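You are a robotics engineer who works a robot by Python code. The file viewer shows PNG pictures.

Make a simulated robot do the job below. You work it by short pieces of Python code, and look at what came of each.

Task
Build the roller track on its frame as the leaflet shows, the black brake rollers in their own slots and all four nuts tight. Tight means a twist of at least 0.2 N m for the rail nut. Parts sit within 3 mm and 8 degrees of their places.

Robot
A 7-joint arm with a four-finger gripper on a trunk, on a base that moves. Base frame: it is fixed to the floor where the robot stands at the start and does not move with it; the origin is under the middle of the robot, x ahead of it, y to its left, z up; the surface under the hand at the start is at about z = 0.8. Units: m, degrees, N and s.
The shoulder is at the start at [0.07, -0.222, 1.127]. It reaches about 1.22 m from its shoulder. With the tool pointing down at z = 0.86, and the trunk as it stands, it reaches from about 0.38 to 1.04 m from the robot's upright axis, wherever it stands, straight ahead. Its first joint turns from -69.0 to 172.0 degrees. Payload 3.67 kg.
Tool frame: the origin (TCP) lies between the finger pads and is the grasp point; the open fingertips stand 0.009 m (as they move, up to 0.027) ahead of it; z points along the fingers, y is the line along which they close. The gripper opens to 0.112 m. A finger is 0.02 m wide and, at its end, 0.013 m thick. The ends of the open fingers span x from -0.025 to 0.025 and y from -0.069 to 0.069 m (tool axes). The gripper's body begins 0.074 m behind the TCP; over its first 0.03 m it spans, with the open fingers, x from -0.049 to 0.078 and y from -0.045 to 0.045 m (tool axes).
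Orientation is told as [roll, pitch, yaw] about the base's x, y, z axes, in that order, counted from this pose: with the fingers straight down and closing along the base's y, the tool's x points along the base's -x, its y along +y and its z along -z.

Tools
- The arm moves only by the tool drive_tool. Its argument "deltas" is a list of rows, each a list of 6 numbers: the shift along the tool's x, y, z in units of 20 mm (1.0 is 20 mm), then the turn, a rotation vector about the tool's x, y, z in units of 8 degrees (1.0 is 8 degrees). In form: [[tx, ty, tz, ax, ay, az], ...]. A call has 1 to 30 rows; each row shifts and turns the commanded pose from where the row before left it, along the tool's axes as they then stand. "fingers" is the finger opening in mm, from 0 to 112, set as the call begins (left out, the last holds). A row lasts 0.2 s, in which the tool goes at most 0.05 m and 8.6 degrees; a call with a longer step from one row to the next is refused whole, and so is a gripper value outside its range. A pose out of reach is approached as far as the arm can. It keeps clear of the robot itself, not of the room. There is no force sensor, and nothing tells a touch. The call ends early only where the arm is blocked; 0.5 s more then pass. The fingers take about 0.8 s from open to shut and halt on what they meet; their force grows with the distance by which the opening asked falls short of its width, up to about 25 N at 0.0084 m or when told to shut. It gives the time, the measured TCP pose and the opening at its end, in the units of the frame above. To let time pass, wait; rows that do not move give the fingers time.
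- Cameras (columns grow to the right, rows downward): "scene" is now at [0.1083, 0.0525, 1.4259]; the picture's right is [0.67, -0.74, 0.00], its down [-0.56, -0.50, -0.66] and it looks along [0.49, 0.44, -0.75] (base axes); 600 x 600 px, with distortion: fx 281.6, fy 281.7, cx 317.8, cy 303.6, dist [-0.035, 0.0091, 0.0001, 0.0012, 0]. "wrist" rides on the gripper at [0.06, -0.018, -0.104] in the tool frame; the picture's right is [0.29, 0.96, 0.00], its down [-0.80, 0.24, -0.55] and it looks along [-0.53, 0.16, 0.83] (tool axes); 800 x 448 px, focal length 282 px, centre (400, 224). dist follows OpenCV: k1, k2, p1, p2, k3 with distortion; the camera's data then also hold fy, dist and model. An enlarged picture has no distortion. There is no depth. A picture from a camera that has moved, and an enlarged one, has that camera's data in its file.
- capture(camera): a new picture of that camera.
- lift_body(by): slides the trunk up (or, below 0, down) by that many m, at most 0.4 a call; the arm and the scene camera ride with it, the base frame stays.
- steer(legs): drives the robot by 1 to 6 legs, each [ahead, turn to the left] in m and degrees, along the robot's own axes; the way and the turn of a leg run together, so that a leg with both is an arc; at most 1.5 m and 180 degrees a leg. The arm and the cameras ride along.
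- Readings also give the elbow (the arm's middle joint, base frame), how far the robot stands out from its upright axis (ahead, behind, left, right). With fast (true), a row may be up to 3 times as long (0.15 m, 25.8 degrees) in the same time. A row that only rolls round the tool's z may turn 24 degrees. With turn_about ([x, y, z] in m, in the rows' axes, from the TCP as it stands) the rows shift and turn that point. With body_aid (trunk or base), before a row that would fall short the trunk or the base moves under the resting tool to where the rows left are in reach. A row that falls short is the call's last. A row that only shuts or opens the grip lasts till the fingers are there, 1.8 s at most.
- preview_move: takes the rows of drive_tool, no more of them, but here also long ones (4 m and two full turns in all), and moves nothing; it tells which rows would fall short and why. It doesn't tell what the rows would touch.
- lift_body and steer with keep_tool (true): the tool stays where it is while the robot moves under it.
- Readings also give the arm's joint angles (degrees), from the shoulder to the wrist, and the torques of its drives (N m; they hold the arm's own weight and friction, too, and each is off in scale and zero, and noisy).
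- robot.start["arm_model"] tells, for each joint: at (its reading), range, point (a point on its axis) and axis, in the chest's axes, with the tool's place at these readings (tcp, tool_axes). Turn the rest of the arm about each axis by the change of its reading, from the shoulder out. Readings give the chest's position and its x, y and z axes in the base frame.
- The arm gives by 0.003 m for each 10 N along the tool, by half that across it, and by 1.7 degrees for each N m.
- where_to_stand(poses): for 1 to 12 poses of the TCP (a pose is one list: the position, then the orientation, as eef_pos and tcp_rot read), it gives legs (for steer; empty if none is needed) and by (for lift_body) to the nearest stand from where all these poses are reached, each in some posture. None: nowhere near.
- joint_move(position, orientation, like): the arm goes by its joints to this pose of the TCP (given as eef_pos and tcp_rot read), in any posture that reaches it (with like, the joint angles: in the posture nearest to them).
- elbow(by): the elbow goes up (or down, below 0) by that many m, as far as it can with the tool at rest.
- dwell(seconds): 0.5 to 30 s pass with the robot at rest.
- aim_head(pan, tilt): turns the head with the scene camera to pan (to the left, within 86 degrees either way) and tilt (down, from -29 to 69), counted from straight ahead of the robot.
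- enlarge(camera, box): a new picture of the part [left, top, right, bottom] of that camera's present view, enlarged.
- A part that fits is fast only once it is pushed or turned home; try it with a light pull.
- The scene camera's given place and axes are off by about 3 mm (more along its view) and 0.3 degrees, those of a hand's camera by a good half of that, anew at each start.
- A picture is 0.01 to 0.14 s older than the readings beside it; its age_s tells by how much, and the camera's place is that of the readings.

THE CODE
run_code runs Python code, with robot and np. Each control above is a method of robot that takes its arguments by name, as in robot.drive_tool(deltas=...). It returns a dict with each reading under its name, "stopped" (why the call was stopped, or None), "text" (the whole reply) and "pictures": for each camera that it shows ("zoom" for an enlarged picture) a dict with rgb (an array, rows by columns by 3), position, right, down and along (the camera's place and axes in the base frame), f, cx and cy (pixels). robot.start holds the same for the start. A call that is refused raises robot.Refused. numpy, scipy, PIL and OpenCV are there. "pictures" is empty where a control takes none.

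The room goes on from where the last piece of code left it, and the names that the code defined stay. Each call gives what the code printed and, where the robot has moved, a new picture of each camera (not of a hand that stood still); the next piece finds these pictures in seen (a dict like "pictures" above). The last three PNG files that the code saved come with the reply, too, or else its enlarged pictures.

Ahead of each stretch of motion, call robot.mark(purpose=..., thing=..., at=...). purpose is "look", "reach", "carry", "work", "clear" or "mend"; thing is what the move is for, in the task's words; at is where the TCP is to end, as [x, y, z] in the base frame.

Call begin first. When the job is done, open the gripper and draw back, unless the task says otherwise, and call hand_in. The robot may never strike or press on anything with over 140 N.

Request:
begin()

```text
The code runs in /workdir/runs/start0.
clock: 0.0
eef_pos: [0.3072, 0.4419, 1.1416]
tcp_rot: [0.1, -0.1, 0.0]
opening: 0.1121
joint angles: [119.0, -20.4, 100.3, 92.8, 116.9, 88.1, -64.8]
joint torques: [28.24, 19.19, 16.86, -5.84, 0.06, 0.07, -0.17]
elbow: [0.481, -0.0028, 1.363]
trunk travel left (down, up): [-0.575, 0.265]
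robot x, y, heading: [-0.0037, 0.0028, 0.1]
stands out: [0.577, 0.28, 0.52, 0.308]
chest position: [0.0002, -0.0008, 1.1258]
chest axes: [[1.0, 0.0, -0.0001], [0.0, 1.0, -0.0001], [0.0001, 0.0001, 1.0]]
head pan, tilt: [42.1, 48.7]
at 0 s; pictures: scene, wrist
```

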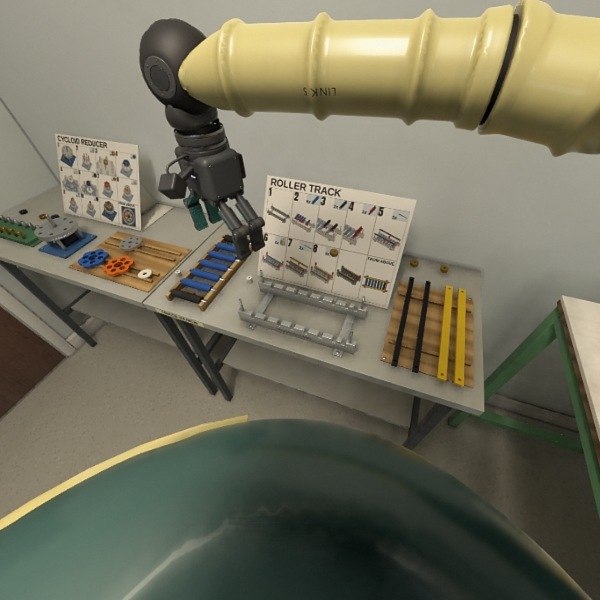

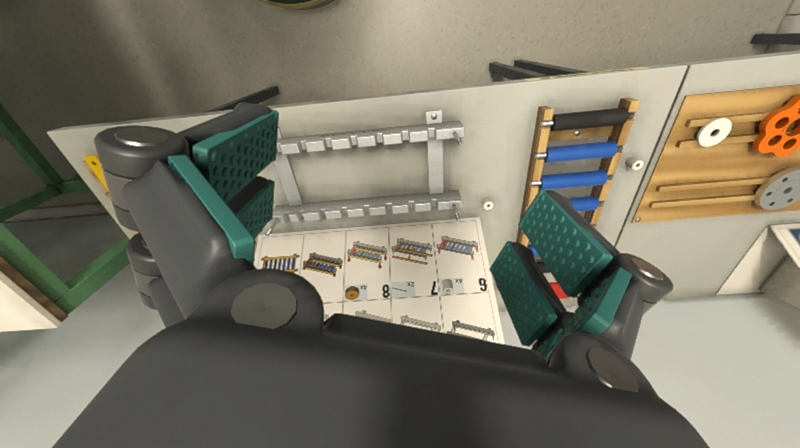

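```python
from PIL import Image
import cv2, json
print(robot.start.keys())
print(robot.start['arm_model'])
def save(p,name,scale=1):
    im=Image.fromarray(p['rgb'].astype(np.uint8))
    if scale!=1: im=im.resize((int(im.width*scale),int(im.height*scale)),Image.LANCZOS)
    im.save(name)
r=robot.enlarge(camera='scene',box=[255,165,425,335]); 
z=r['pictures']['zoom']; print({k:v for k,v in z.items() if k!='rgb'}, z['rgb'].shape); save(z,'a.png')
r=robot.enlarge(camera='scene',box=[260,190,345,275]); save(r['pictures']['zoom'],'b.png')
r=robot.enlarge(camera='scene',box=[330,190,415,275]); save(r['pictures']['zoom'],'c.png')
```

```text
dict_keys(['stopped', 'text', 'clock', 'eef_pos', 'tcp_rot', 'opening', 'joint angles', 'joint torques', 'elbow', 'trunk travel left (down, up)', 'robot x, y, heading', 'stands out', 'chest position', 'chest axes', 'head pan, tilt', 'pictures', 'arm_model'])
{'at': [118.97, -20.41, 100.25, 92.8, 116.94, 88.12, -64.76], 'range': [[-66.0, 170.0], [-23.0, 147.0], [-147.0, 147.0], [2.0, 144.0], [-164.0, 164.0], [-115.0, 115.0], [-172.0, 172.0]], 'point': [[0.0698, -0.1362, 0.0001], [0.0698, -0.2216, 0.0001], [0.1977, -0.1672, 0.0709], [0.482, -0.0065, 0.2358], [0.4458, 0.1468, 0.2474], [0.3068, 0.4419, 0.2367], [0.3068, 0.4419, 0.1817]], 'axis': [[0.0, -1.0, -0.0001], [0.4845, 0.0001, -0.8748], [0.8198, 0.3487, 0.4541], [-0.4225, -0.1668, 0.8909], [-0.4261, 0.9041, -0.0327], [-0.9046, -0.4263, -0.0003], [0.0002, 0.0002, -1.0]], 'slides': [False, False, False, False, False, False, False], 'tcp': [0.3068, 0.4419, 0.0152], 'tool_axes': [[-1.0, 0.0001, -0.0002], [0.0001, 1.0, 0.0002], [0.0002, 0.0002, -1.0]]}
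{'position': array([0.1083, 0.0525, 1.4259]), 'right': array([ 0.67  , -0.7423,  0.    ]), 'down': array([-0.5575, -0.5031, -0.6604]), 'along': array([ 0.4902,  0.4425, -0.7509]), 'f': 983.1, 'cx': 221.8, 'cy': 489.6, 'age_s': 0.055} (600, 600, 3)
at 0 s; pictures: a.png, b.png, c.png
```

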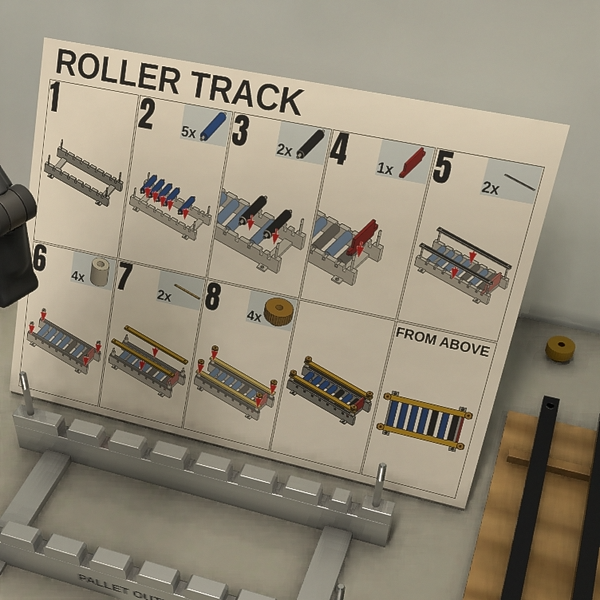

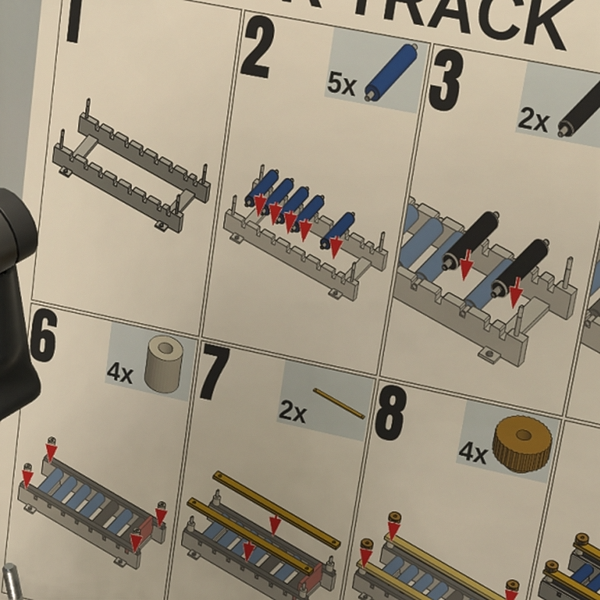

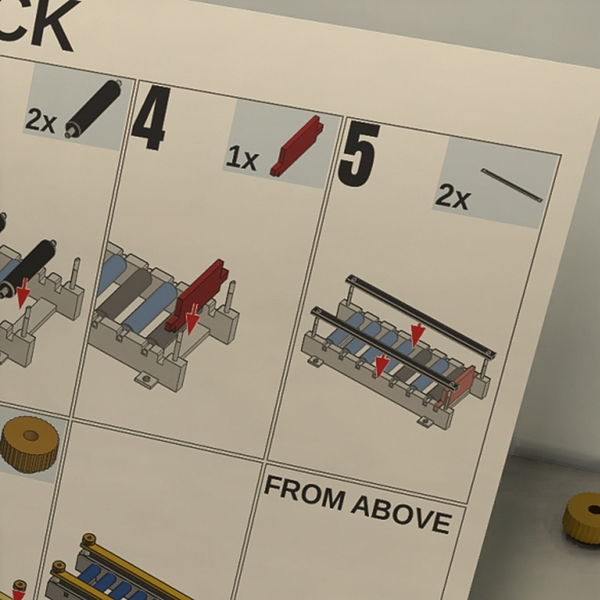

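```python
def zoom(cam,box,name=None):
    r=robot.enlarge(camera=cam,box=box); p=r['pictures']['zoom']
    if name: save(p,name)
    return p
zoom('scene',[345,260,405,320],'a.png')
zoom('scene',[300,245,360,305],'b.png')
zoom('scene',[255,230,315,290],'c.png')
```

```text
at 0 s; pictures: a.png, b.png, c.png
```

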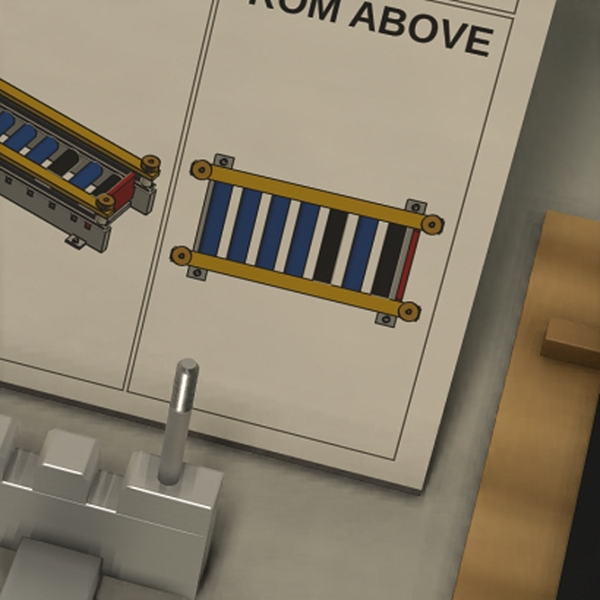

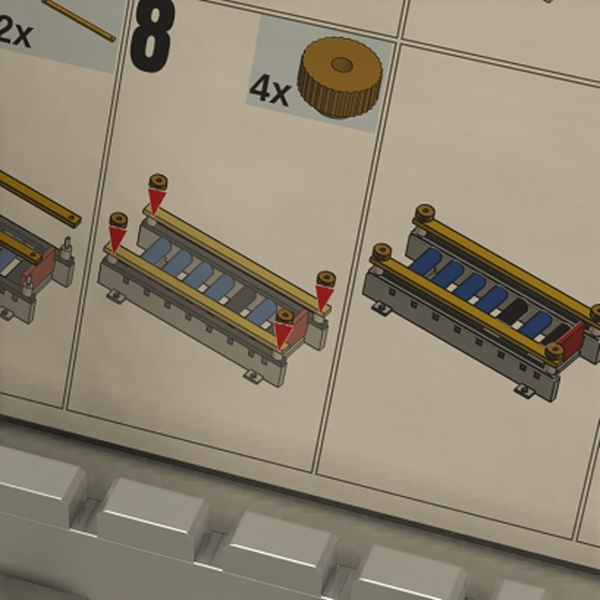

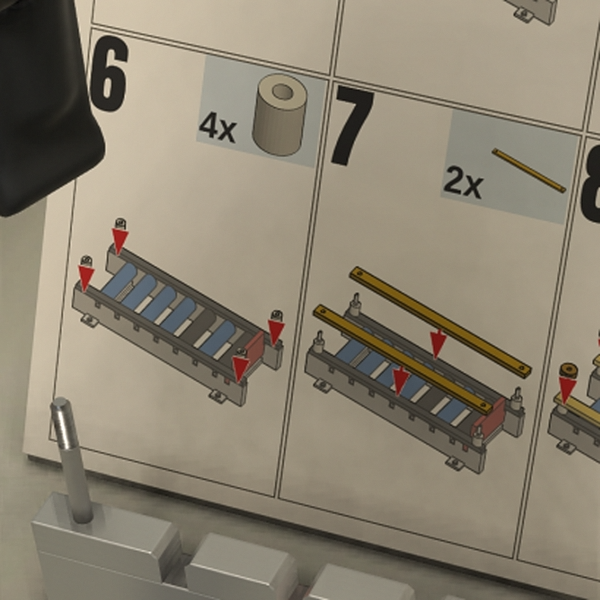

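```python
Z1=zoom('scene',[230,240,380,390],'a.png')
Z2=zoom('scene',[150,210,270,330],'b.png')
Z3=zoom('scene',[360,250,500,400],'c.png')
```

```text
at 0 s; pictures: a.png, b.png, c.png
```

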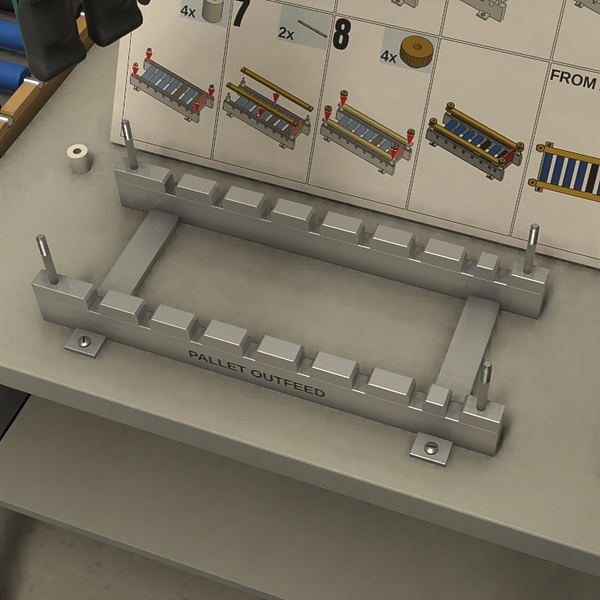

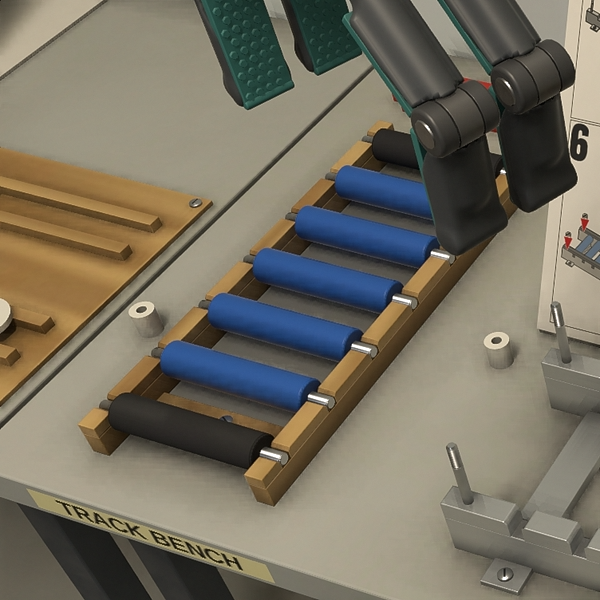

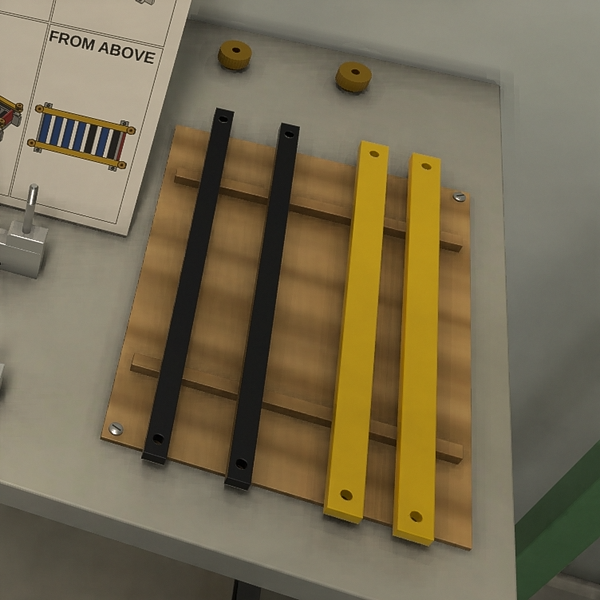

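```python
S0=robot.start['pictures']['scene']; W0=robot.start['pictures']['wrist']
print({k:v for k,v in S0.items() if k!='rgb'});print({k:v for k,v in W0.items() if k!='rgb'})
ZW1=zoom('wrist',[470,80,690,320],'a.png')
ZW2=zoom('wrist',[250,90,500,240],'b.png')
Z4=zoom('scene',[130,140,290,300],'c.png')
```

```text
{'position': array([0.1083, 0.0525, 1.4259]), 'right': array([ 0.67  , -0.7423,  0.    ]), 'down': array([-0.5575, -0.5031, -0.6604]), 'along': array([ 0.4902,  0.4425, -0.7509]), 'f': 281.6, 'cx': 317.8, 'cy': 303.6, 'fy': 281.7, 'dist': array([-0.035 ,  0.0091,  0.0001,  0.0012,  0.    ]), 'model': 'radial', 'age_s': 0.055}
{'position': array([0.2486, 0.4241, 1.2454]), 'right': array([-2.883e-01,  9.575e-01, -2.000e-04]), 'down': array([0.7972, 0.2402, 0.5539]), 'along': array([ 0.5304,  0.1595, -0.8326]), 'f': 282.1, 'cx': 400.0, 'cy': 224.0, 'age_s': 0.039}
at 0 s; pictures: a.png, b.png, c.png
```

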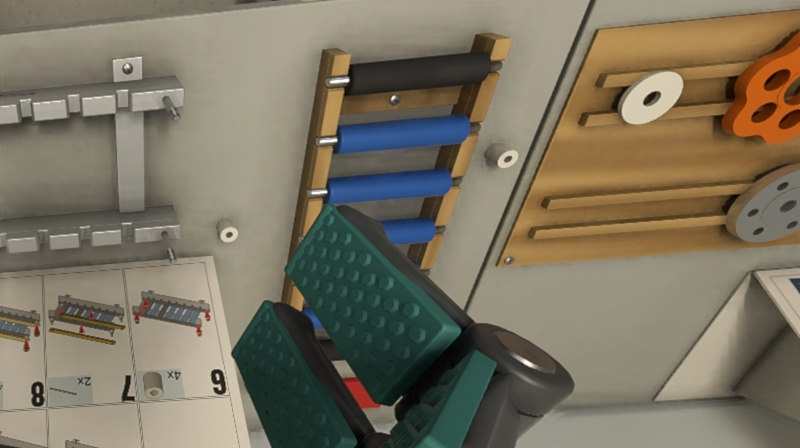

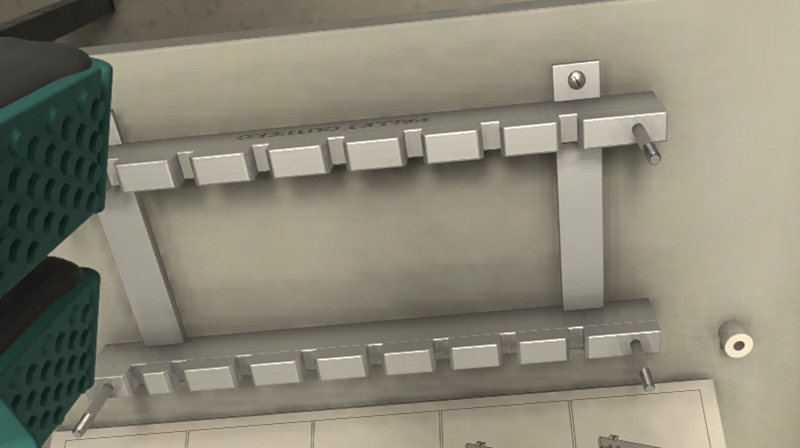

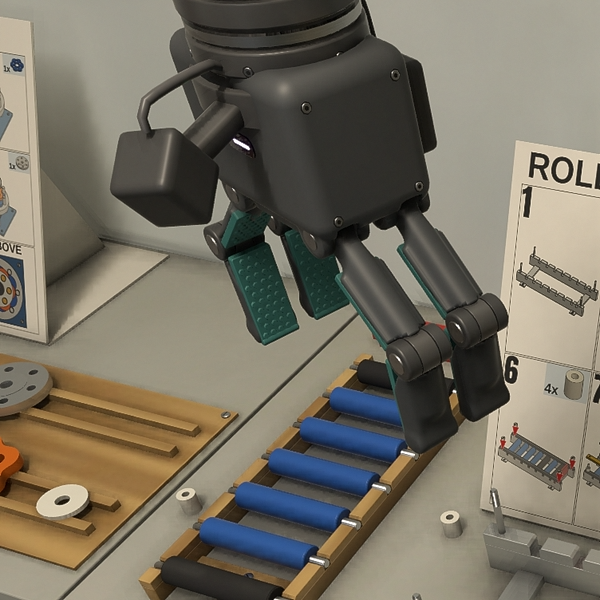

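```python
def ray(p,u,v):
    if 'dist' in p and p.get('dist') is not None:
        K=np.array([[p['f'],0,p['cx']],[0,p.get('fy',p['f']),p['cy']],[0,0,1]])
        x,y=cv2.undistortPoints(np.array([[[u,v]]],float),K,np.array(p['dist'],float))[0,0]
    else:
        x=(u-p['cx'])/p['f']; y=(v-p['cy'])/p['f']
    d=np.array(p['along'])+x*np.array(p['right'])+y*np.array(p['down'])
    return np.array(p['position'],float),d/np.linalg.norm(d)
def onz(p,u,v,z):
    o,d=ray(p,u,v); return o+d*(z-o[2])/d[2]
def proj(p,P):
    P=np.atleast_2d(np.array(P,float)); q=P-np.array(p['position'])
    Z=q@np.array(p['along']); x=q@np.array(p['right'])/Z; y=q@np.array(p['down'])/Z
    if 'dist' in p and p.get('dist') is not None:
        k1,k2,p1,p2,k3=p['dist']; r2=x*x+y*y; c=1+k1*r2+k2*r2**2+k3*r2**3
        x,y=x*c+2*p1*x*y+p2*(r2+2*x*x), y*c+p1*(r2+2*y*y)+2*p2*x*y
    return np.stack([p['f']*x+p['cx'],p.get('fy',p['f'])*y+p['cy']],-1)
def tri(*obs):
    A=np.zeros((3,3));b=np.zeros(3);R=[]
    for p,u,v in obs:
        o,d=ray(p,u,v); M=np.eye(3)-np.outer(d,d); A+=M; b+=M@o; R.append((o,M))
    X=np.linalg.solve(A,b)
    return X,[round(float(np.linalg.norm(M@(X-o)))*1000,2) for o,M in R]
np.set_printoptions(precision=4,suppress=True,linewidth=150)
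print('near-left stud top',tri((Z1,41.5,237),(ZW2,655.5,160)))
print('far-left stud top',tri((Z1,125,122),(ZW2,648,388)))
print('far-right stud top',tri((Z1,534.5,226),(ZW2,77,433)))
print('screw',tri((Z1,84,341),(ZW2,576.5,80)))
print('spacer top',tri((Z1,77,151.5),(ZW2,739,346)))
print('spacer2 top',tri((Z2,142,311),(ZW1,508,159)))
print('board screw',tri((Z2,195,203),(ZW1,508,261)))
for n,(u,v) in dict(t1=(484,411),t2=(484,270),t3=(143,303)).items(): print(n,onz(S0,u,v,0.8))
```

```text
near-left stud top (array([0.3368, 0.5321, 0.8843]), [0.28, 0.28])
far-left stud top (array([0.4444, 0.5744, 0.8874]), [0.12, 0.12])
far-right stud top (array([0.5593, 0.2982, 0.8852]), [0.63, 0.63])
screw (array([0.3298, 0.5016, 0.8059]), [0.03, 0.03])
spacer top (array([0.4396, 0.6424, 0.8188]), [0.04, 0.04])
spacer2 top (array([0.3031, 0.8375, 0.8179]), [0.18, 0.18])
board screw (array([0.3896, 0.9195, 0.8133]), [0.74, 0.74])
t1 [ 0.5284 -0.0693  0.8   ]
t2 [1.0003 0.1092 0.8   ]
t3 [0.1662 0.8135 0.8   ]
at 0 s; pictures: none, as the robot has not moved
```

```python
def ortho(p,z,c,ang,w,h,res=0.001):
    # image up = direction ang (deg from base x), image right = ang-90
    a=np.radians(ang); up=np.array([np.cos(a),np.sin(a),0]); rt=np.array([np.sin(a),-np.cos(a),0])
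    W=int(w/res);H=int(h/res)
    jj,ii=np.meshgrid(np.arange(W),np.arange(H))
    P=np.array([c[0],c[1],z])+((jj-W/2)*res)[...,None]*rt+((H/2-ii)*res)[...,None]*up
    uv=proj(p,P.reshape(-1,3)).reshape(H,W,2).astype(np.float32)
    return cv2.remap(p['rgb'].astype(np.uint8),uv[...,0],uv[...,1],cv2.INTER_CUBIC)
Zall=zoom('scene',[140,120,500,480])
im=ortho(Zall,0.8,(0.55,0.45),22,1.4,0.9,0.0012)
Image.fromarray(im).save('a.png')
zoom('scene',[200,190,260,250],'b.png')
zoom('scene',[400,240,500,340],'c.png')
print(onz(S0,414,262,0.81),onz(S0,443,268,0.81))
```

```text
[0.8653 0.3002 0.81  ] [0.9031 0.2138 0.81  ]
at 0 s; pictures: a.png, b.png, c.png
```

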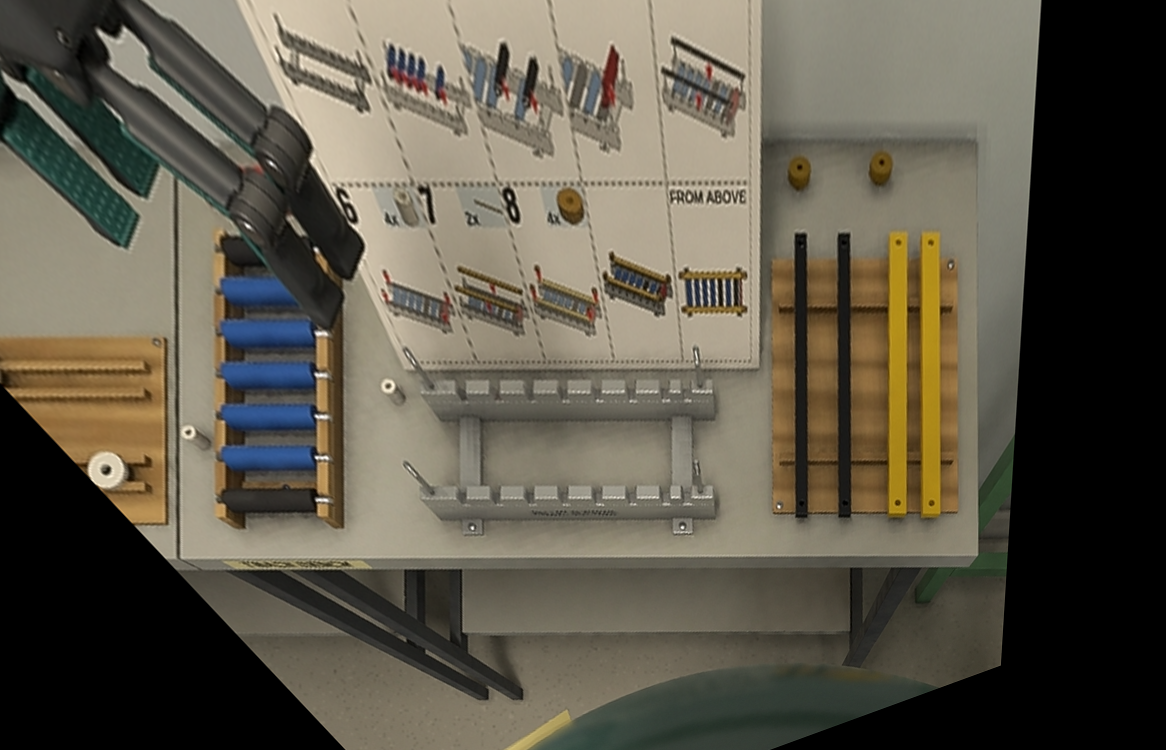

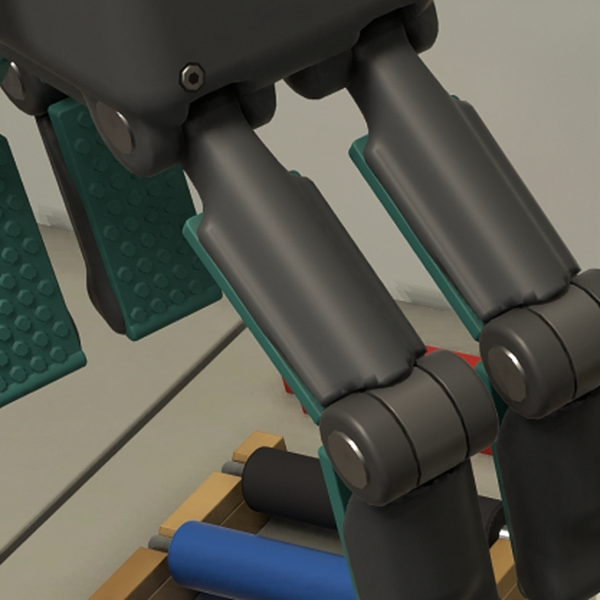

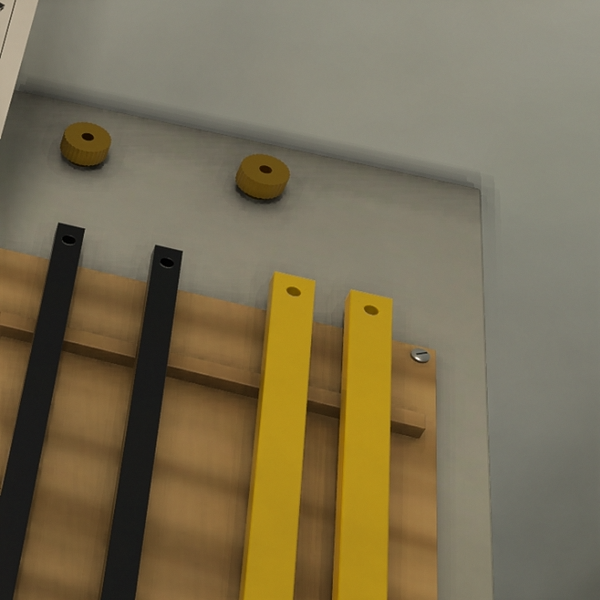

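```python
A=tri((Z1,125,122),(ZW2,648,388))[0];B=tri((Z1,534.5,226),(ZW2,77,433))[0]
d=B-A; ANG=np.degrees(np.arctan2(d[0],-d[1])); print('ang',ANG,np.linalg.norm(d))
def setang(a):
    global ANG,U,V
    ANG=a; a=np.radians(a); V=np.array([np.cos(a),np.sin(a),0]); U=np.array([np.sin(a),-np.cos(a),0])
setang(ANG)
def b2w(u,v,z): return U*u+V*v+np.array([0,0,z])
def w2b(P): P=np.array(P); return np.array([P@U,P@V,P[2]])
ZL=zoom('scene',[255,165,425,335])
bl=tri((Z1,110,143),(ZW2,714,380)); print(bl,w2b(bl[0]))
br=onz(ZL,466,507,0.803); print(w2b(br))
o,dd=ray(ZL,44,38); t=(w2b(bl[0])[0]-o@U)/(dd@U); tl=o+t*dd; print('tl',w2b(tl))
o,dd=ray(ZL,569,126); t=(tl[2]-o[2])/(dd[2]); print('tr',w2b(o+t*dd))
for n,P in dict(A=A,B=B,nut1=onz(S0,414,262,0.81),nut2=onz(S0,443,268,0.81),t1=onz(S0,484,411,0.8),t2=onz(S0,484,270,0.8),t3=onz(S0,143,303,0.8),red=onz(S0,243,226,0.81)).items(): print(n,w2b(P))
poses=[list(b2w(u,v,z))+[0,0,ANG+yaw] for u,v,z,yaw in [(-0.57,0.55,0.84,90),(-0.57,0.88,0.82,90),(-0.67,0.59,0.82,0),(-0.22,0.57,0.85,0),(0.14,0.92,0.82,0),(0.2,0.68,0.82,0),(-0.22,0.57,1.0,0),(-0.57,0.88,1.0,90)]]
r=robot.where_to_stand(poses=[[float(x) for x in p] for p in poses]); print(r['text'])
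```

```text
ang 22.580247028615275 0.2991221172278861
(array([0.4739, 0.6477, 0.8011]), [0.2, 0.2]) [-0.416   0.6863  0.8011]
[0.008  0.6861 0.803 ]
tl [-0.416   0.8379  1.0639]
tr [0.0073 0.8361 1.0639]
A [-0.3597  0.6309  0.8874]
B [-0.0606  0.6309  0.8852]
nut1 [0.055  0.9142 0.81  ]
nut2 [0.1494 0.9159 0.81  ]
t1 [0.2669 0.4612 0.8   ]
t2 [0.2832 0.9655 0.8   ]
t3 [-0.6874  0.4658  0.8   ]
red [-0.5944  0.9113  0.81  ]
legs: [[0.0, -90.0], [-0.525, 0.0], [0.0, 90.0]]
by: 0.0
at 0 s; pictures: scene, wrist, 017_zoom.png
```

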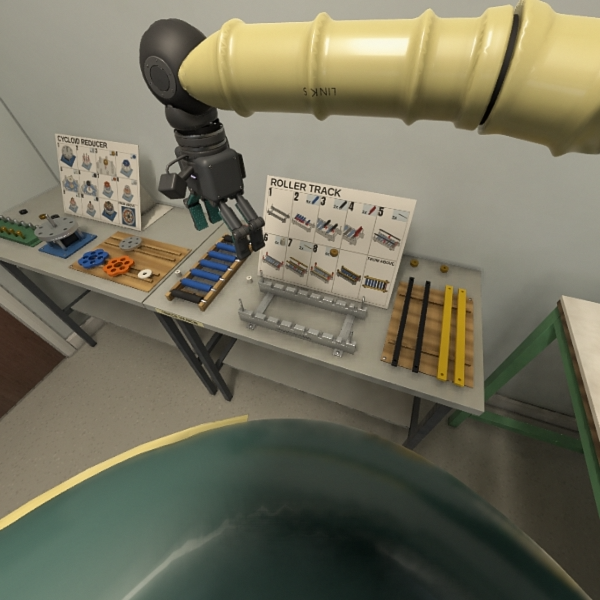

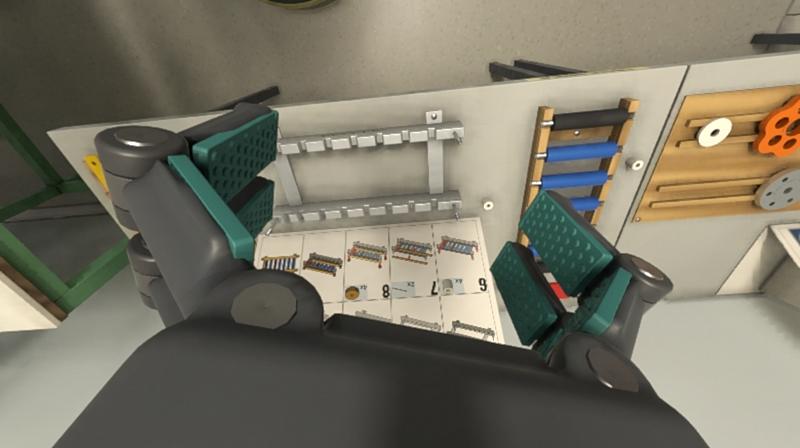

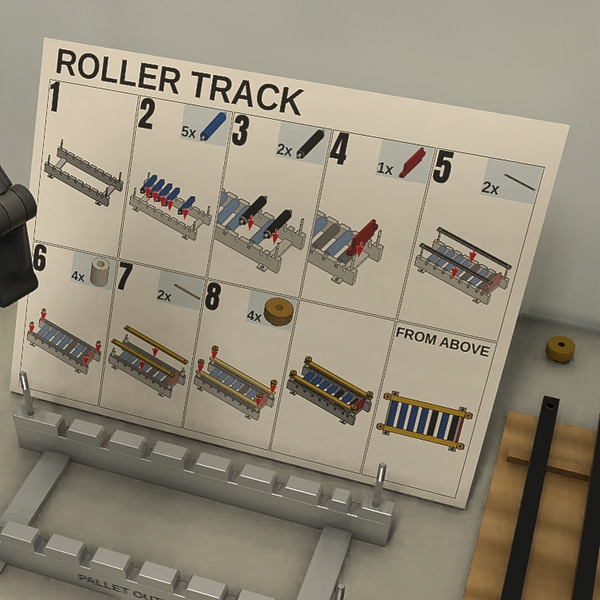

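```python
REF0={}
for n,b in dict(fl=[235,265,295,335],fr=[315,295,385,365],bn=[375,335,475,395],bf=[390,250,480,310],nut=[400,245,460,285]).items():
    REF0[n]=zoom('scene',b)
zoom('scene',[0,170,170,340],'a.png')
zoom('wrist',[440,200,640,350],'b.png')
zoom('wrist',[0,0,800,150],'c.png')
```

```text
at 0 s; pictures: a.png, b.png, c.png
```

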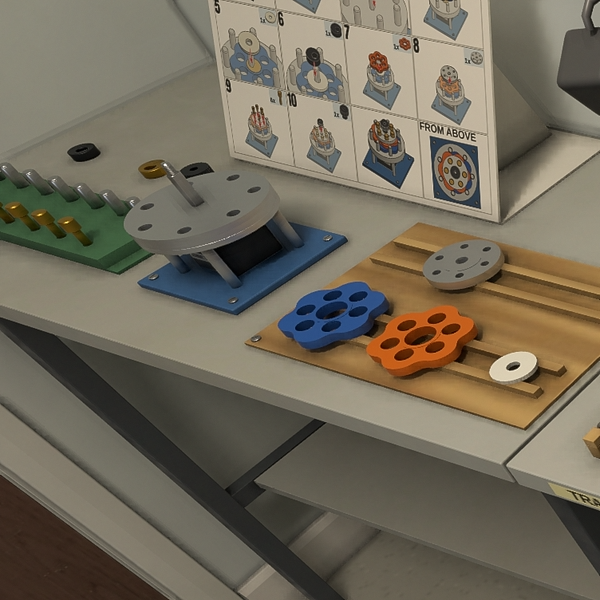

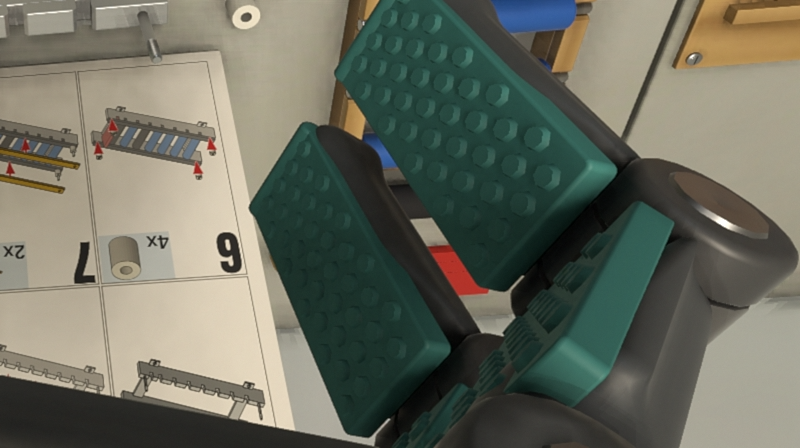

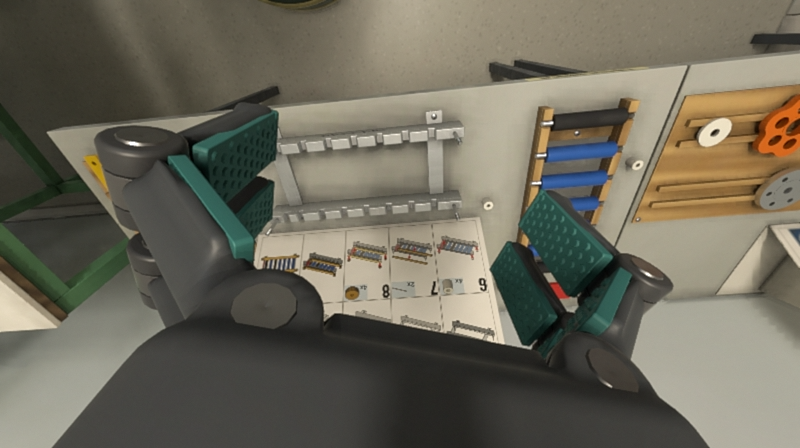

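```python
robot.mark(purpose='look',thing='floor along the bench',at=[0.307,0.442,1.142])
r=robot.aim_head(pan=86,tilt=48); print(r['text'])
```

```text
clock: 1.5
eef_pos: [0.3072, 0.4419, 1.1416]
tcp_rot: [0.1, -0.1, 0.0]
opening: 0.1121
joint angles: [119.0, -20.4, 100.3, 92.8, 116.9, 88.1, -64.8]
joint torques: [28.55, 17.76, 17.52, -5.82, 0.28, 0.03, 0.02]
elbow: [0.481, -0.0028, 1.363]
trunk travel left (down, up): [-0.575, 0.265]
robot x, y, heading: [-0.0037, 0.0028, 0.1]
stands out: [0.577, 0.28, 0.52, 0.308]
chest position: [0.0002, -0.0008, 1.1258]
chest axes: [[1.0, 0.0, -0.0001], [0.0, 1.0, -0.0001], [0.0001, 0.0001, 1.0]]
head pan, tilt: [85.9, 48.0]
at 2 s; pictures: scene, wrist
```

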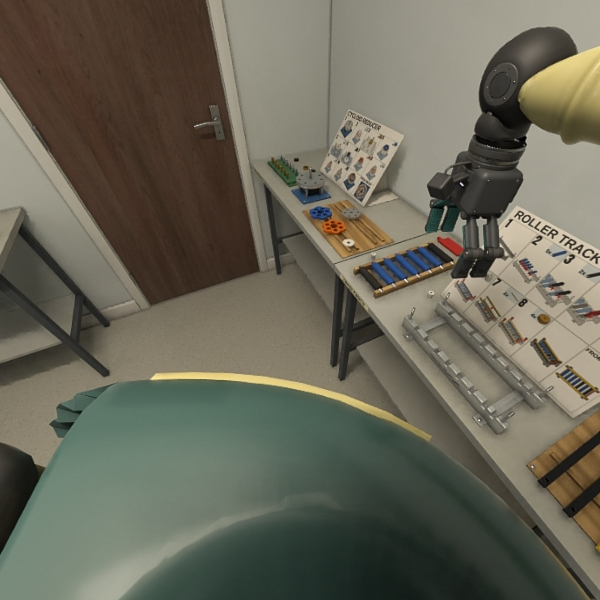

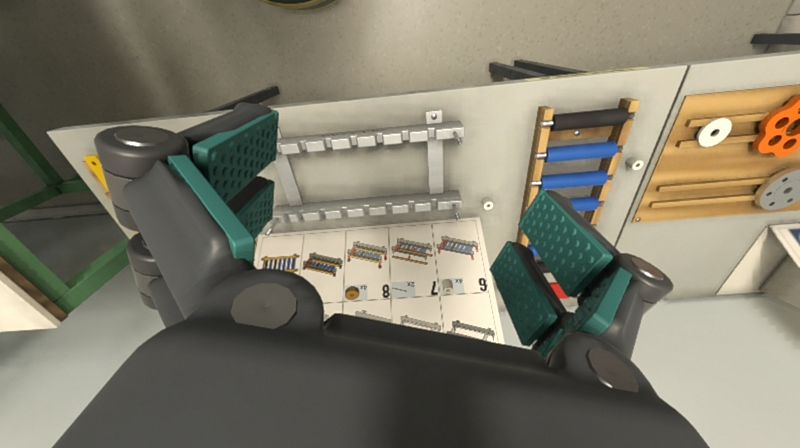

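```python
S1=seen['scene']
Z5=zoom('scene',[345,205,475,335],'a.png')
Z6=zoom('scene',[420,215,480,275],'b.png')
for n,(u,v,z) in dict(tc=(22,208,0.8),leg=(105,375,0),leg2=(108,325,0),door=(150,305,0),door2=(262,270,0),hand=(55,425,0.7)).items(): print(n,w2b(onz(S1,u,v,z)))
```

```text
tc [-1.6778 -0.6034  0.8   ]
leg [-1.2541 -0.6613  0.    ]
leg2 [-1.6442 -0.6463  0.    ]
door [-1.7056 -0.3807  0.    ]
door2 [-1.7004  0.4304  0.    ]
hand [-0.5647 -0.414   0.7   ]
at 2 s; pictures: a.png, b.png
```

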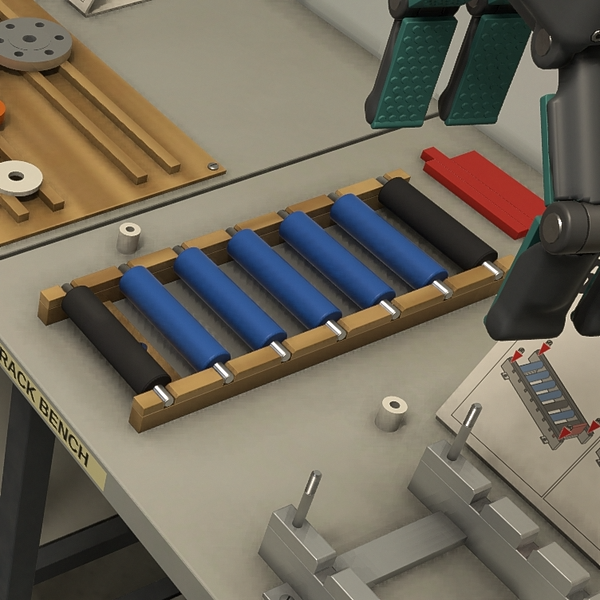

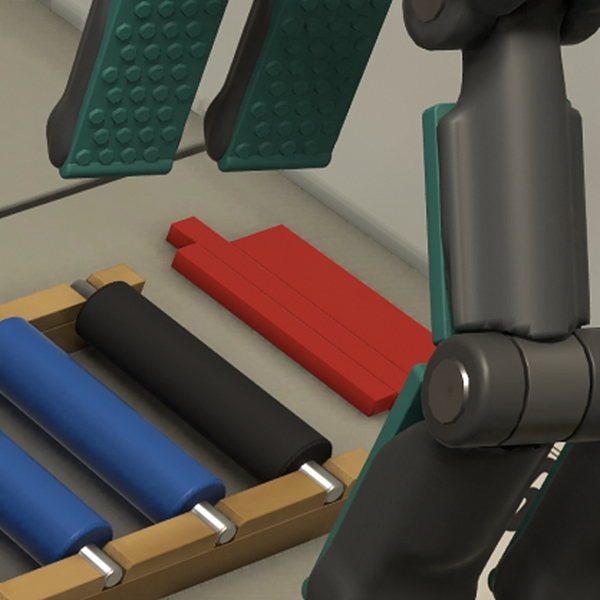

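```python
from scipy.spatial.transform import Rotation as Rot
from scipy.optimize import least_squares
AM=robot.start['arm_model']
Q0=np.array(AM['at']);PTS=np.array(AM['point']);AXS=np.array(AM['axis']);AXS/=np.linalg.norm(AXS,axis=1)[:,None]
RNG=np.array(AM['range'])
R_DOWN=np.diag([-1.,1,-1])
def rpy2R(r): return Rot.from_euler('xyz',r,degrees=True).as_matrix()@R_DOWN
def R2rpy(R): return Rot.from_matrix(R@R_DOWN.T).as_euler('xyz',degrees=True)
def fk(q):
    R=np.eye(3);t=np.zeros(3);P=[]
    for i in range(7):
        P.append(R@PTS[i]+t)
        Ri=Rot.from_rotvec(AXS[i]*np.radians(q[i]-Q0[i])).as_matrix()
        t=R@(PTS[i]-Ri@PTS[i])+t; R=R@Ri
    return R@np.array(AM['tcp'])+t, R@np.array(AM['tool_axes']).T, np.array(P)
def ik(p,R,q0,w=0.0005):
    def f(q):
        a,b,_=fk(q); return np.r_[(a-p)*10,Rot.from_matrix(b@R.T).as_rotvec(),w*np.radians(q-q0)*10]
    s=least_squares(f,np.clip(q0,RNG[:,0]+1,RNG[:,1]-1),bounds=(RNG[:,0],RNG[:,1])); return s.x,np.linalg.norm(f(s.x)[:6])
def Rb(yaw,tilt=0,roll=0):
    # bench-relative yaw; tilt about tool y
    return rpy2R([0,0,ANG+yaw])@Rot.from_euler('y',tilt,degrees=True).as_matrix()@Rot.from_euler('x',roll,degrees=True).as_matrix()
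def test(ub,vb,hd,poses,zc=1.126):
    Rc=Rot.from_euler('z',ANG+hd,degrees=True).as_matrix(); c=b2w(ub,vb,zc); q=Q0.copy()
    for n,(u,v,z,yaw) in poses:
        q,e=ik(Rc.T@(b2w(u,v,z)-c),Rc.T@Rb(yaw),q)
        el=w2b(Rc@fk(q)[2][3]+c)
        print('  %-6s'%n,np.round(q),round(e,3),el.round(2))
poses=[('rack',(-0.58,0.6,0.86,-90)),('fr1',(-0.32,0.57,0.87,0)),('rack',(-0.58,0.8,0.86,-90)),('fr7',(-0.1,0.57,0.87,0)),('red',(-0.58,0.9,0.83,0)),('rail',(0.18,0.68,0.84,0)),('railp',(-0.21,0.515,0.9,-90)),('nut',(0.15,0.91,0.84,-20)),('stud',(-0.06,0.515,0.9,-20))]
for s in [(-0.42,0.04,0),(-0.35,0.04,0),(-0.3,0.04,15)]:
    print(s); test(*s,poses)
```

```text
(-0.42, 0.04, 0)
  rack   [105.  11.  70. 112.  98.  69.   6.] 0.0 [-0.13  0.61  1.25]
  fr1    [109.  43.  64. 132.  92.  71. -95.] 0.0 [0.13 0.5  1.24]
  rack   [104.   8.  66.  84. 107.  70. -19.] 0.0 [-0.16  0.62  1.24]
  fr7    [ 114.   71.   58.  132.   90.   79. -121.] 0.0 [0.28 0.3  1.19]
  red    [  95.    4.   72.   66.  102.   76. -121.] 0.0 [-0.2   0.63  1.16]
  rail   [ 100.   81.   72.  102.   90.   81. -160.] 0.0 [0.31 0.22 1.13]
  railp  [103.  63.  75. 141.  91.  83. -13.] 0.0 [0.25 0.38 1.18]
  nut    [  93.   55.   77.   67.   96.   81. -149.] 0.0 [0.21 0.44 1.13]
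  stud   [  98.   83.   81.  138.   90.   88. -105.] 0.0 [0.31 0.21 1.13]
(-0.35, 0.04, 0)
  rack   [106.   3.  69. 105. 102.  67.   6.] 0.0 [-0.13  0.61  1.26]
  fr1    [110.  33.  64. 129.  94.  69. -89.] 0.0 [0.13 0.54 1.26]
  rack   [104.   0.  65.  78. 110.  70. -19.] 0.0 [-0.16  0.62  1.23]
  fr7    [ 117.   61.   55.  134.   91.   73. -112.] 0.0 [0.31 0.37 1.23]
  red    [  95.   -4.   70.   57.  105.   76. -122.] 0.0 [-0.2   0.63  1.16]
  rail   [ 103.   78.   68.  107.   90.   80. -151.] 0.0 [0.37 0.25 1.14]
  railp  [105.  52.  73. 140.  92.  80.  -4.] 0.0 [0.26 0.45 1.21]
  nut    [  95.   53.   74.   73.   96.   80. -141.] 0.0 [0.27 0.45 1.14]
  stud   [101.  74.  77. 140.  90.  86. -94.] 0.0 [0.36 0.29 1.15]
(-0.3, 0.04, 15)
  rack   [106.  15.  68. 108.  99.  69.  14.] 0.0 [-0.13  0.67  1.25]
  fr1    [111.  45.  62. 134.  92.  71. -80.] 0.0 [0.13 0.61 1.25]
  rack   [104.  14.  64.  84. 107.  70. -12.] 0.0 [-0.14  0.67  1.23]
  fr7    [ 112.   79.   61.  141.   87.   82. -104.] 0.0 [0.35 0.42 1.16]
  red    [  93.   13.   75.   66.   99.   78. -113.] 0.0 [-0.16  0.68  1.15]
  rail   [  93.   98.   80.  116.   86.   84. -147.] 0.0 [0.41 0.26 1.12]
  railp  [ 91.  64.  88. 144.  92.  90.   5.] 0.06 [0.27 0.53 1.13]
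  nut    [  87.   74.   86.   84.   90.   84. -134.] 0.0 [0.32 0.46 1.12]
  stud   [ 74.  88. 106. 144.  95.  91. -89.] 0.113 [0.38 0.35 1.12]
at 2 s; pictures: none, as the robot has not moved
```

```python
for s in [(-0.42,-0.02,0),(-0.46,-0.02,0),(-0.46,-0.02,-10)]:
    print(s); test(*s,poses)
```

```text
(-0.42, -0.02, 0)
  rack   [104.  11.  69. 104. 100.  70.  -1.] 0.0 [-0.13  0.55  1.24]
  fr1    [ 108.   42.   65.  124.   94.   72. -101.] 0.0 [0.12 0.45 1.24]
  rack   [102.   5.  67.  74. 108.  72. -27.] 0.0 [-0.18  0.56  1.22]
  fr7    [ 112.   67.   60.  125.   92.   77. -124.] 0.0 [0.27 0.28 1.2 ]
  red    [  93.   -1.   73.   51.  103.   78. -130.] 0.0 [-0.24  0.57  1.14]
  rail   [ 100.   75.   70.   94.   92.   80. -162.] 0.0 [0.29 0.22 1.14]
  railp  [105.  60.  73. 133.  92.  82. -18.] 0.0 [0.23 0.34 1.19]
  nut    [  91.   47.   78.   52.   98.   82. -155.] 0.0 [0.15 0.43 1.13]
  stud   [  98.   77.   81.  131.   90.   88. -107.] 0.0 [0.3  0.2  1.14]
(-0.46, -0.02, 0)
  rack   [104.  16.  70. 108.  98.  70.  -2.] 0.0 [-0.13  0.55  1.24]
  fr1    [ 108.   47.   65.  125.   93.   73. -105.] 0.0 [0.12 0.42 1.23]
  rack   [102.  10.  67.  78. 106.  72. -27.] 0.0 [-0.18  0.56  1.22]
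  fr7    [ 111.   71.   61.  123.   91.   79. -129.] 0.0 [0.24 0.24 1.18]
  red    [  93.    4.   73.   55.  102.   78. -130.] 0.0 [-0.24  0.57  1.14]
  rail   [  99.   76.   72.   90.   92.   80. -166.] 0.0 [0.26 0.21 1.14]
  railp  [104.  65.  74. 133.  92.  83. -22.] 0.0 [0.22 0.3  1.18]
  nut    [  90.   47.   79.   47.   97.   82. -160.] 0.0 [0.11 0.43 1.12]
  stud   [  96.   81.   83.  129.   90.   89. -112.] 0.0 [0.27 0.16 1.13]
(-0.46, -0.02, -10)
  rack   [104.   4.  70. 102. 101.  69.  -7.] 0.0 [-0.14  0.51  1.24]
  fr1    [ 106.   34.   67.  120.   95.   72. -108.] 0.0 [0.1  0.39 1.24]
  rack   [101.  -4.  68.  69. 109.  73. -32.] 0.0 [-0.21  0.52  1.21]
  fr7    [ 111.   55.   60.  118.   95.   74. -131.] 0.0 [0.23 0.24 1.22]
  red    [  92.  -12.   72.   42.  105.   79. -137.] 0.0 [-0.28  0.53  1.13]
  rail   [ 101.   60.   66.   85.   97.   77. -167.] 0.0 [0.25 0.22 1.17]
  railp  [109.  50.  67. 128.  95.  76. -25.] 0.0 [0.2  0.29 1.23]
  nut    [  90.   28.   76.   34.  102.   82. -166.] 0.0 [0.07 0.44 1.12]
  stud   [ 100.   67.   78.  124.   92.   85. -113.] 0.0 [0.27 0.16 1.16]
at 2 s; pictures: none, as the robot has not moved
```

```python
robot.mark(purpose='reach',thing='blue roller',at=[0.0,0.9,1.142])
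tgt=b2w(-0.42,-0.01,0); hd=np.degrees(np.arctan2(-tgt[1],-tgt[0])); print(tgt,hd)
r=robot.steer(legs=[[0,float(hd)],[-float(np.linalg.norm(tgt)),0],[0,float(ANG-hd)]]); print(r['text'])
r=robot.aim_head(pan=-10,tilt=48); print(r['text'])
```

```text
[-0.1705  0.384   0.    ] -66.0558254397818
clock: 10.9
eef_pos: [-0.0791, 0.9147, 1.1422]
tcp_rot: [0.0, 0.0, 25.0]
opening: 0.1121
joint angles: [119.0, -20.4, 100.3, 92.8, 116.9, 88.2, -64.8]
joint torques: [27.96, 18.14, 18.95, -4.41, 0.12, -0.02, -0.14]
elbow: [0.2681, 0.5806, 1.3613]
trunk travel left (down, up): [-0.575, 0.265]
robot x, y, heading: [-0.1731, 0.3837, 25.0]
stands out: [0.578, 0.28, 0.52, 0.308]
chest position: [-0.1714, 0.3836, 1.1264]
chest axes: [[0.9064, 0.4225, -0.0002], [-0.4225, 0.9064, 0.0001], [0.0003, 0.0, 1.0]]
head pan, tilt: [86.0, 48.0]
clock: 13.0
eef_pos: [-0.0789, 0.9147, 1.1421]
tcp_rot: [0.1, 0.0, 24.9]
opening: 0.1121
joint angles: [119.0, -20.4, 100.3, 92.8, 116.9, 88.2, -64.8]
joint torques: [28.24, 18.52, 16.87, -5.78, 0.17, -0.16, -0.03]
elbow: [0.2706, 0.5782, 1.3619]
trunk travel left (down, up): [-0.575, 0.265]
robot x, y, heading: [-0.1731, 0.3837, 24.9]
stands out: [0.577, 0.28, 0.52, 0.308]
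chest position: [-0.1716, 0.3838, 1.1264]
chest axes: [[0.9068, 0.4216, -0.0001], [-0.4216, 0.9068, -0.0001], [0.0001, 0.0001, 1.0]]
head pan, tilt: [-10.0, 48.0]
at 13 s; pictures: scene, wrist
```

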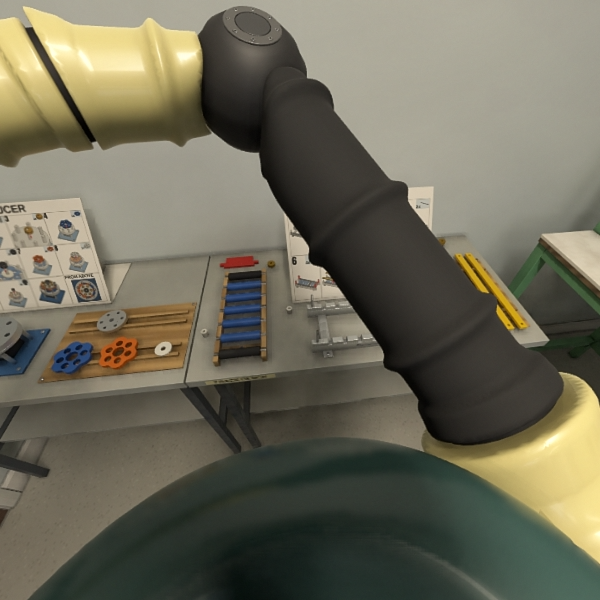

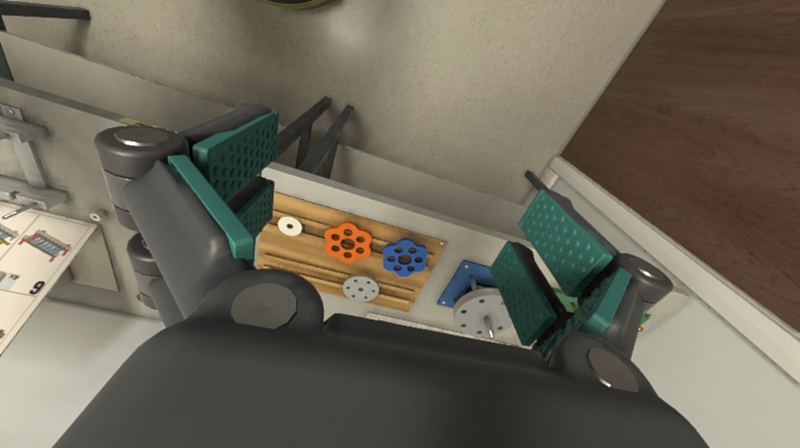

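```python
S2=seen['scene']; W2=seen['wrist']
Z7=zoom('scene',[185,245,315,375],'a.png')
Z8=zoom('scene',[215,240,295,320],'b.png')
ZW3=zoom('wrist',[0,170,200,350],'c.png')
```

```text
at 13 s; pictures: a.png, b.png, c.png
```

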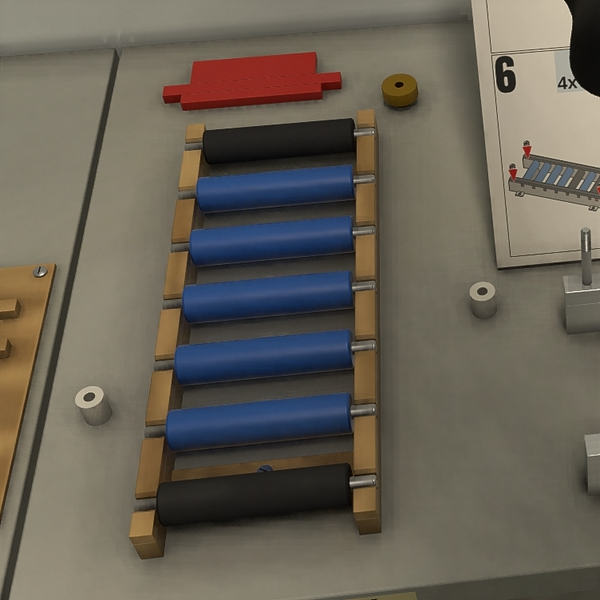

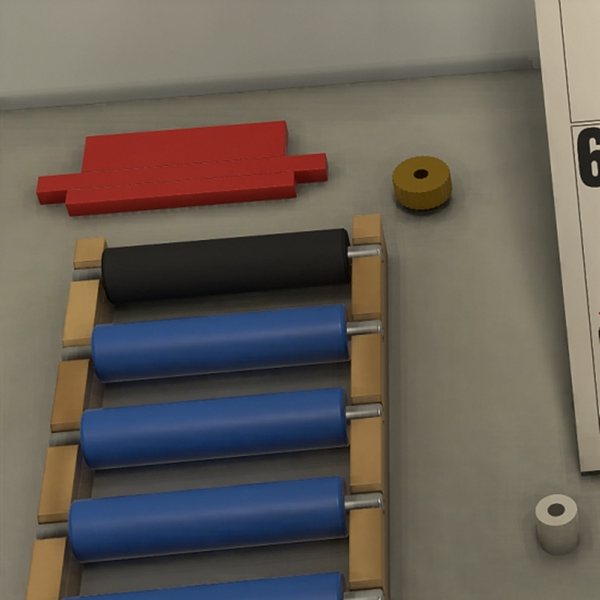

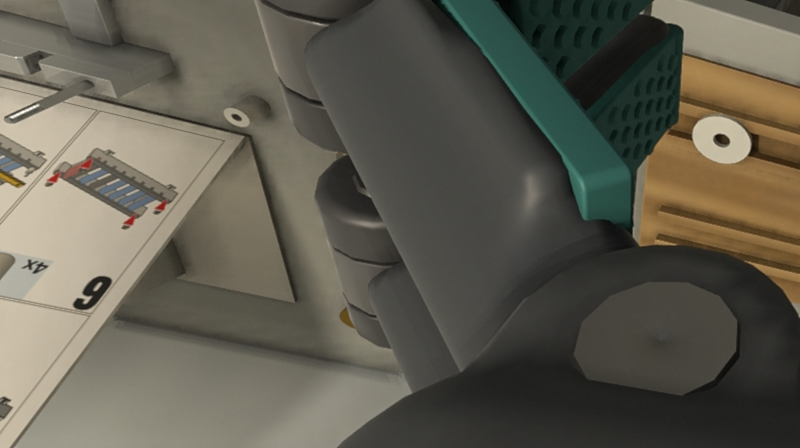

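```python
ZW4=zoom('wrist',[10,250,130,330],'a.png')
Z9=zoom('scene',[420,215,560,355],'b.png')
Z10=zoom('scene',[295,285,385,375],'c.png')
for (u,v) in [(296,300),(246,137),(180,276),(120,320),(390,372)]: print(w2b(onz(ZW3,u,v,0.8)))
print(w2b(onz(Z8,421,174,0.815)))
```

```text
[-0.413   0.8718  0.8   ]
[-0.4112  0.6857  0.8   ]
[-0.3228  0.8713  0.8   ]
[-0.2549  0.9541  0.8   ]
[-0.4805  0.9547  0.8   ]
[-0.4704  0.8663  0.815 ]
at 13 s; pictures: a.png, b.png, c.png
```

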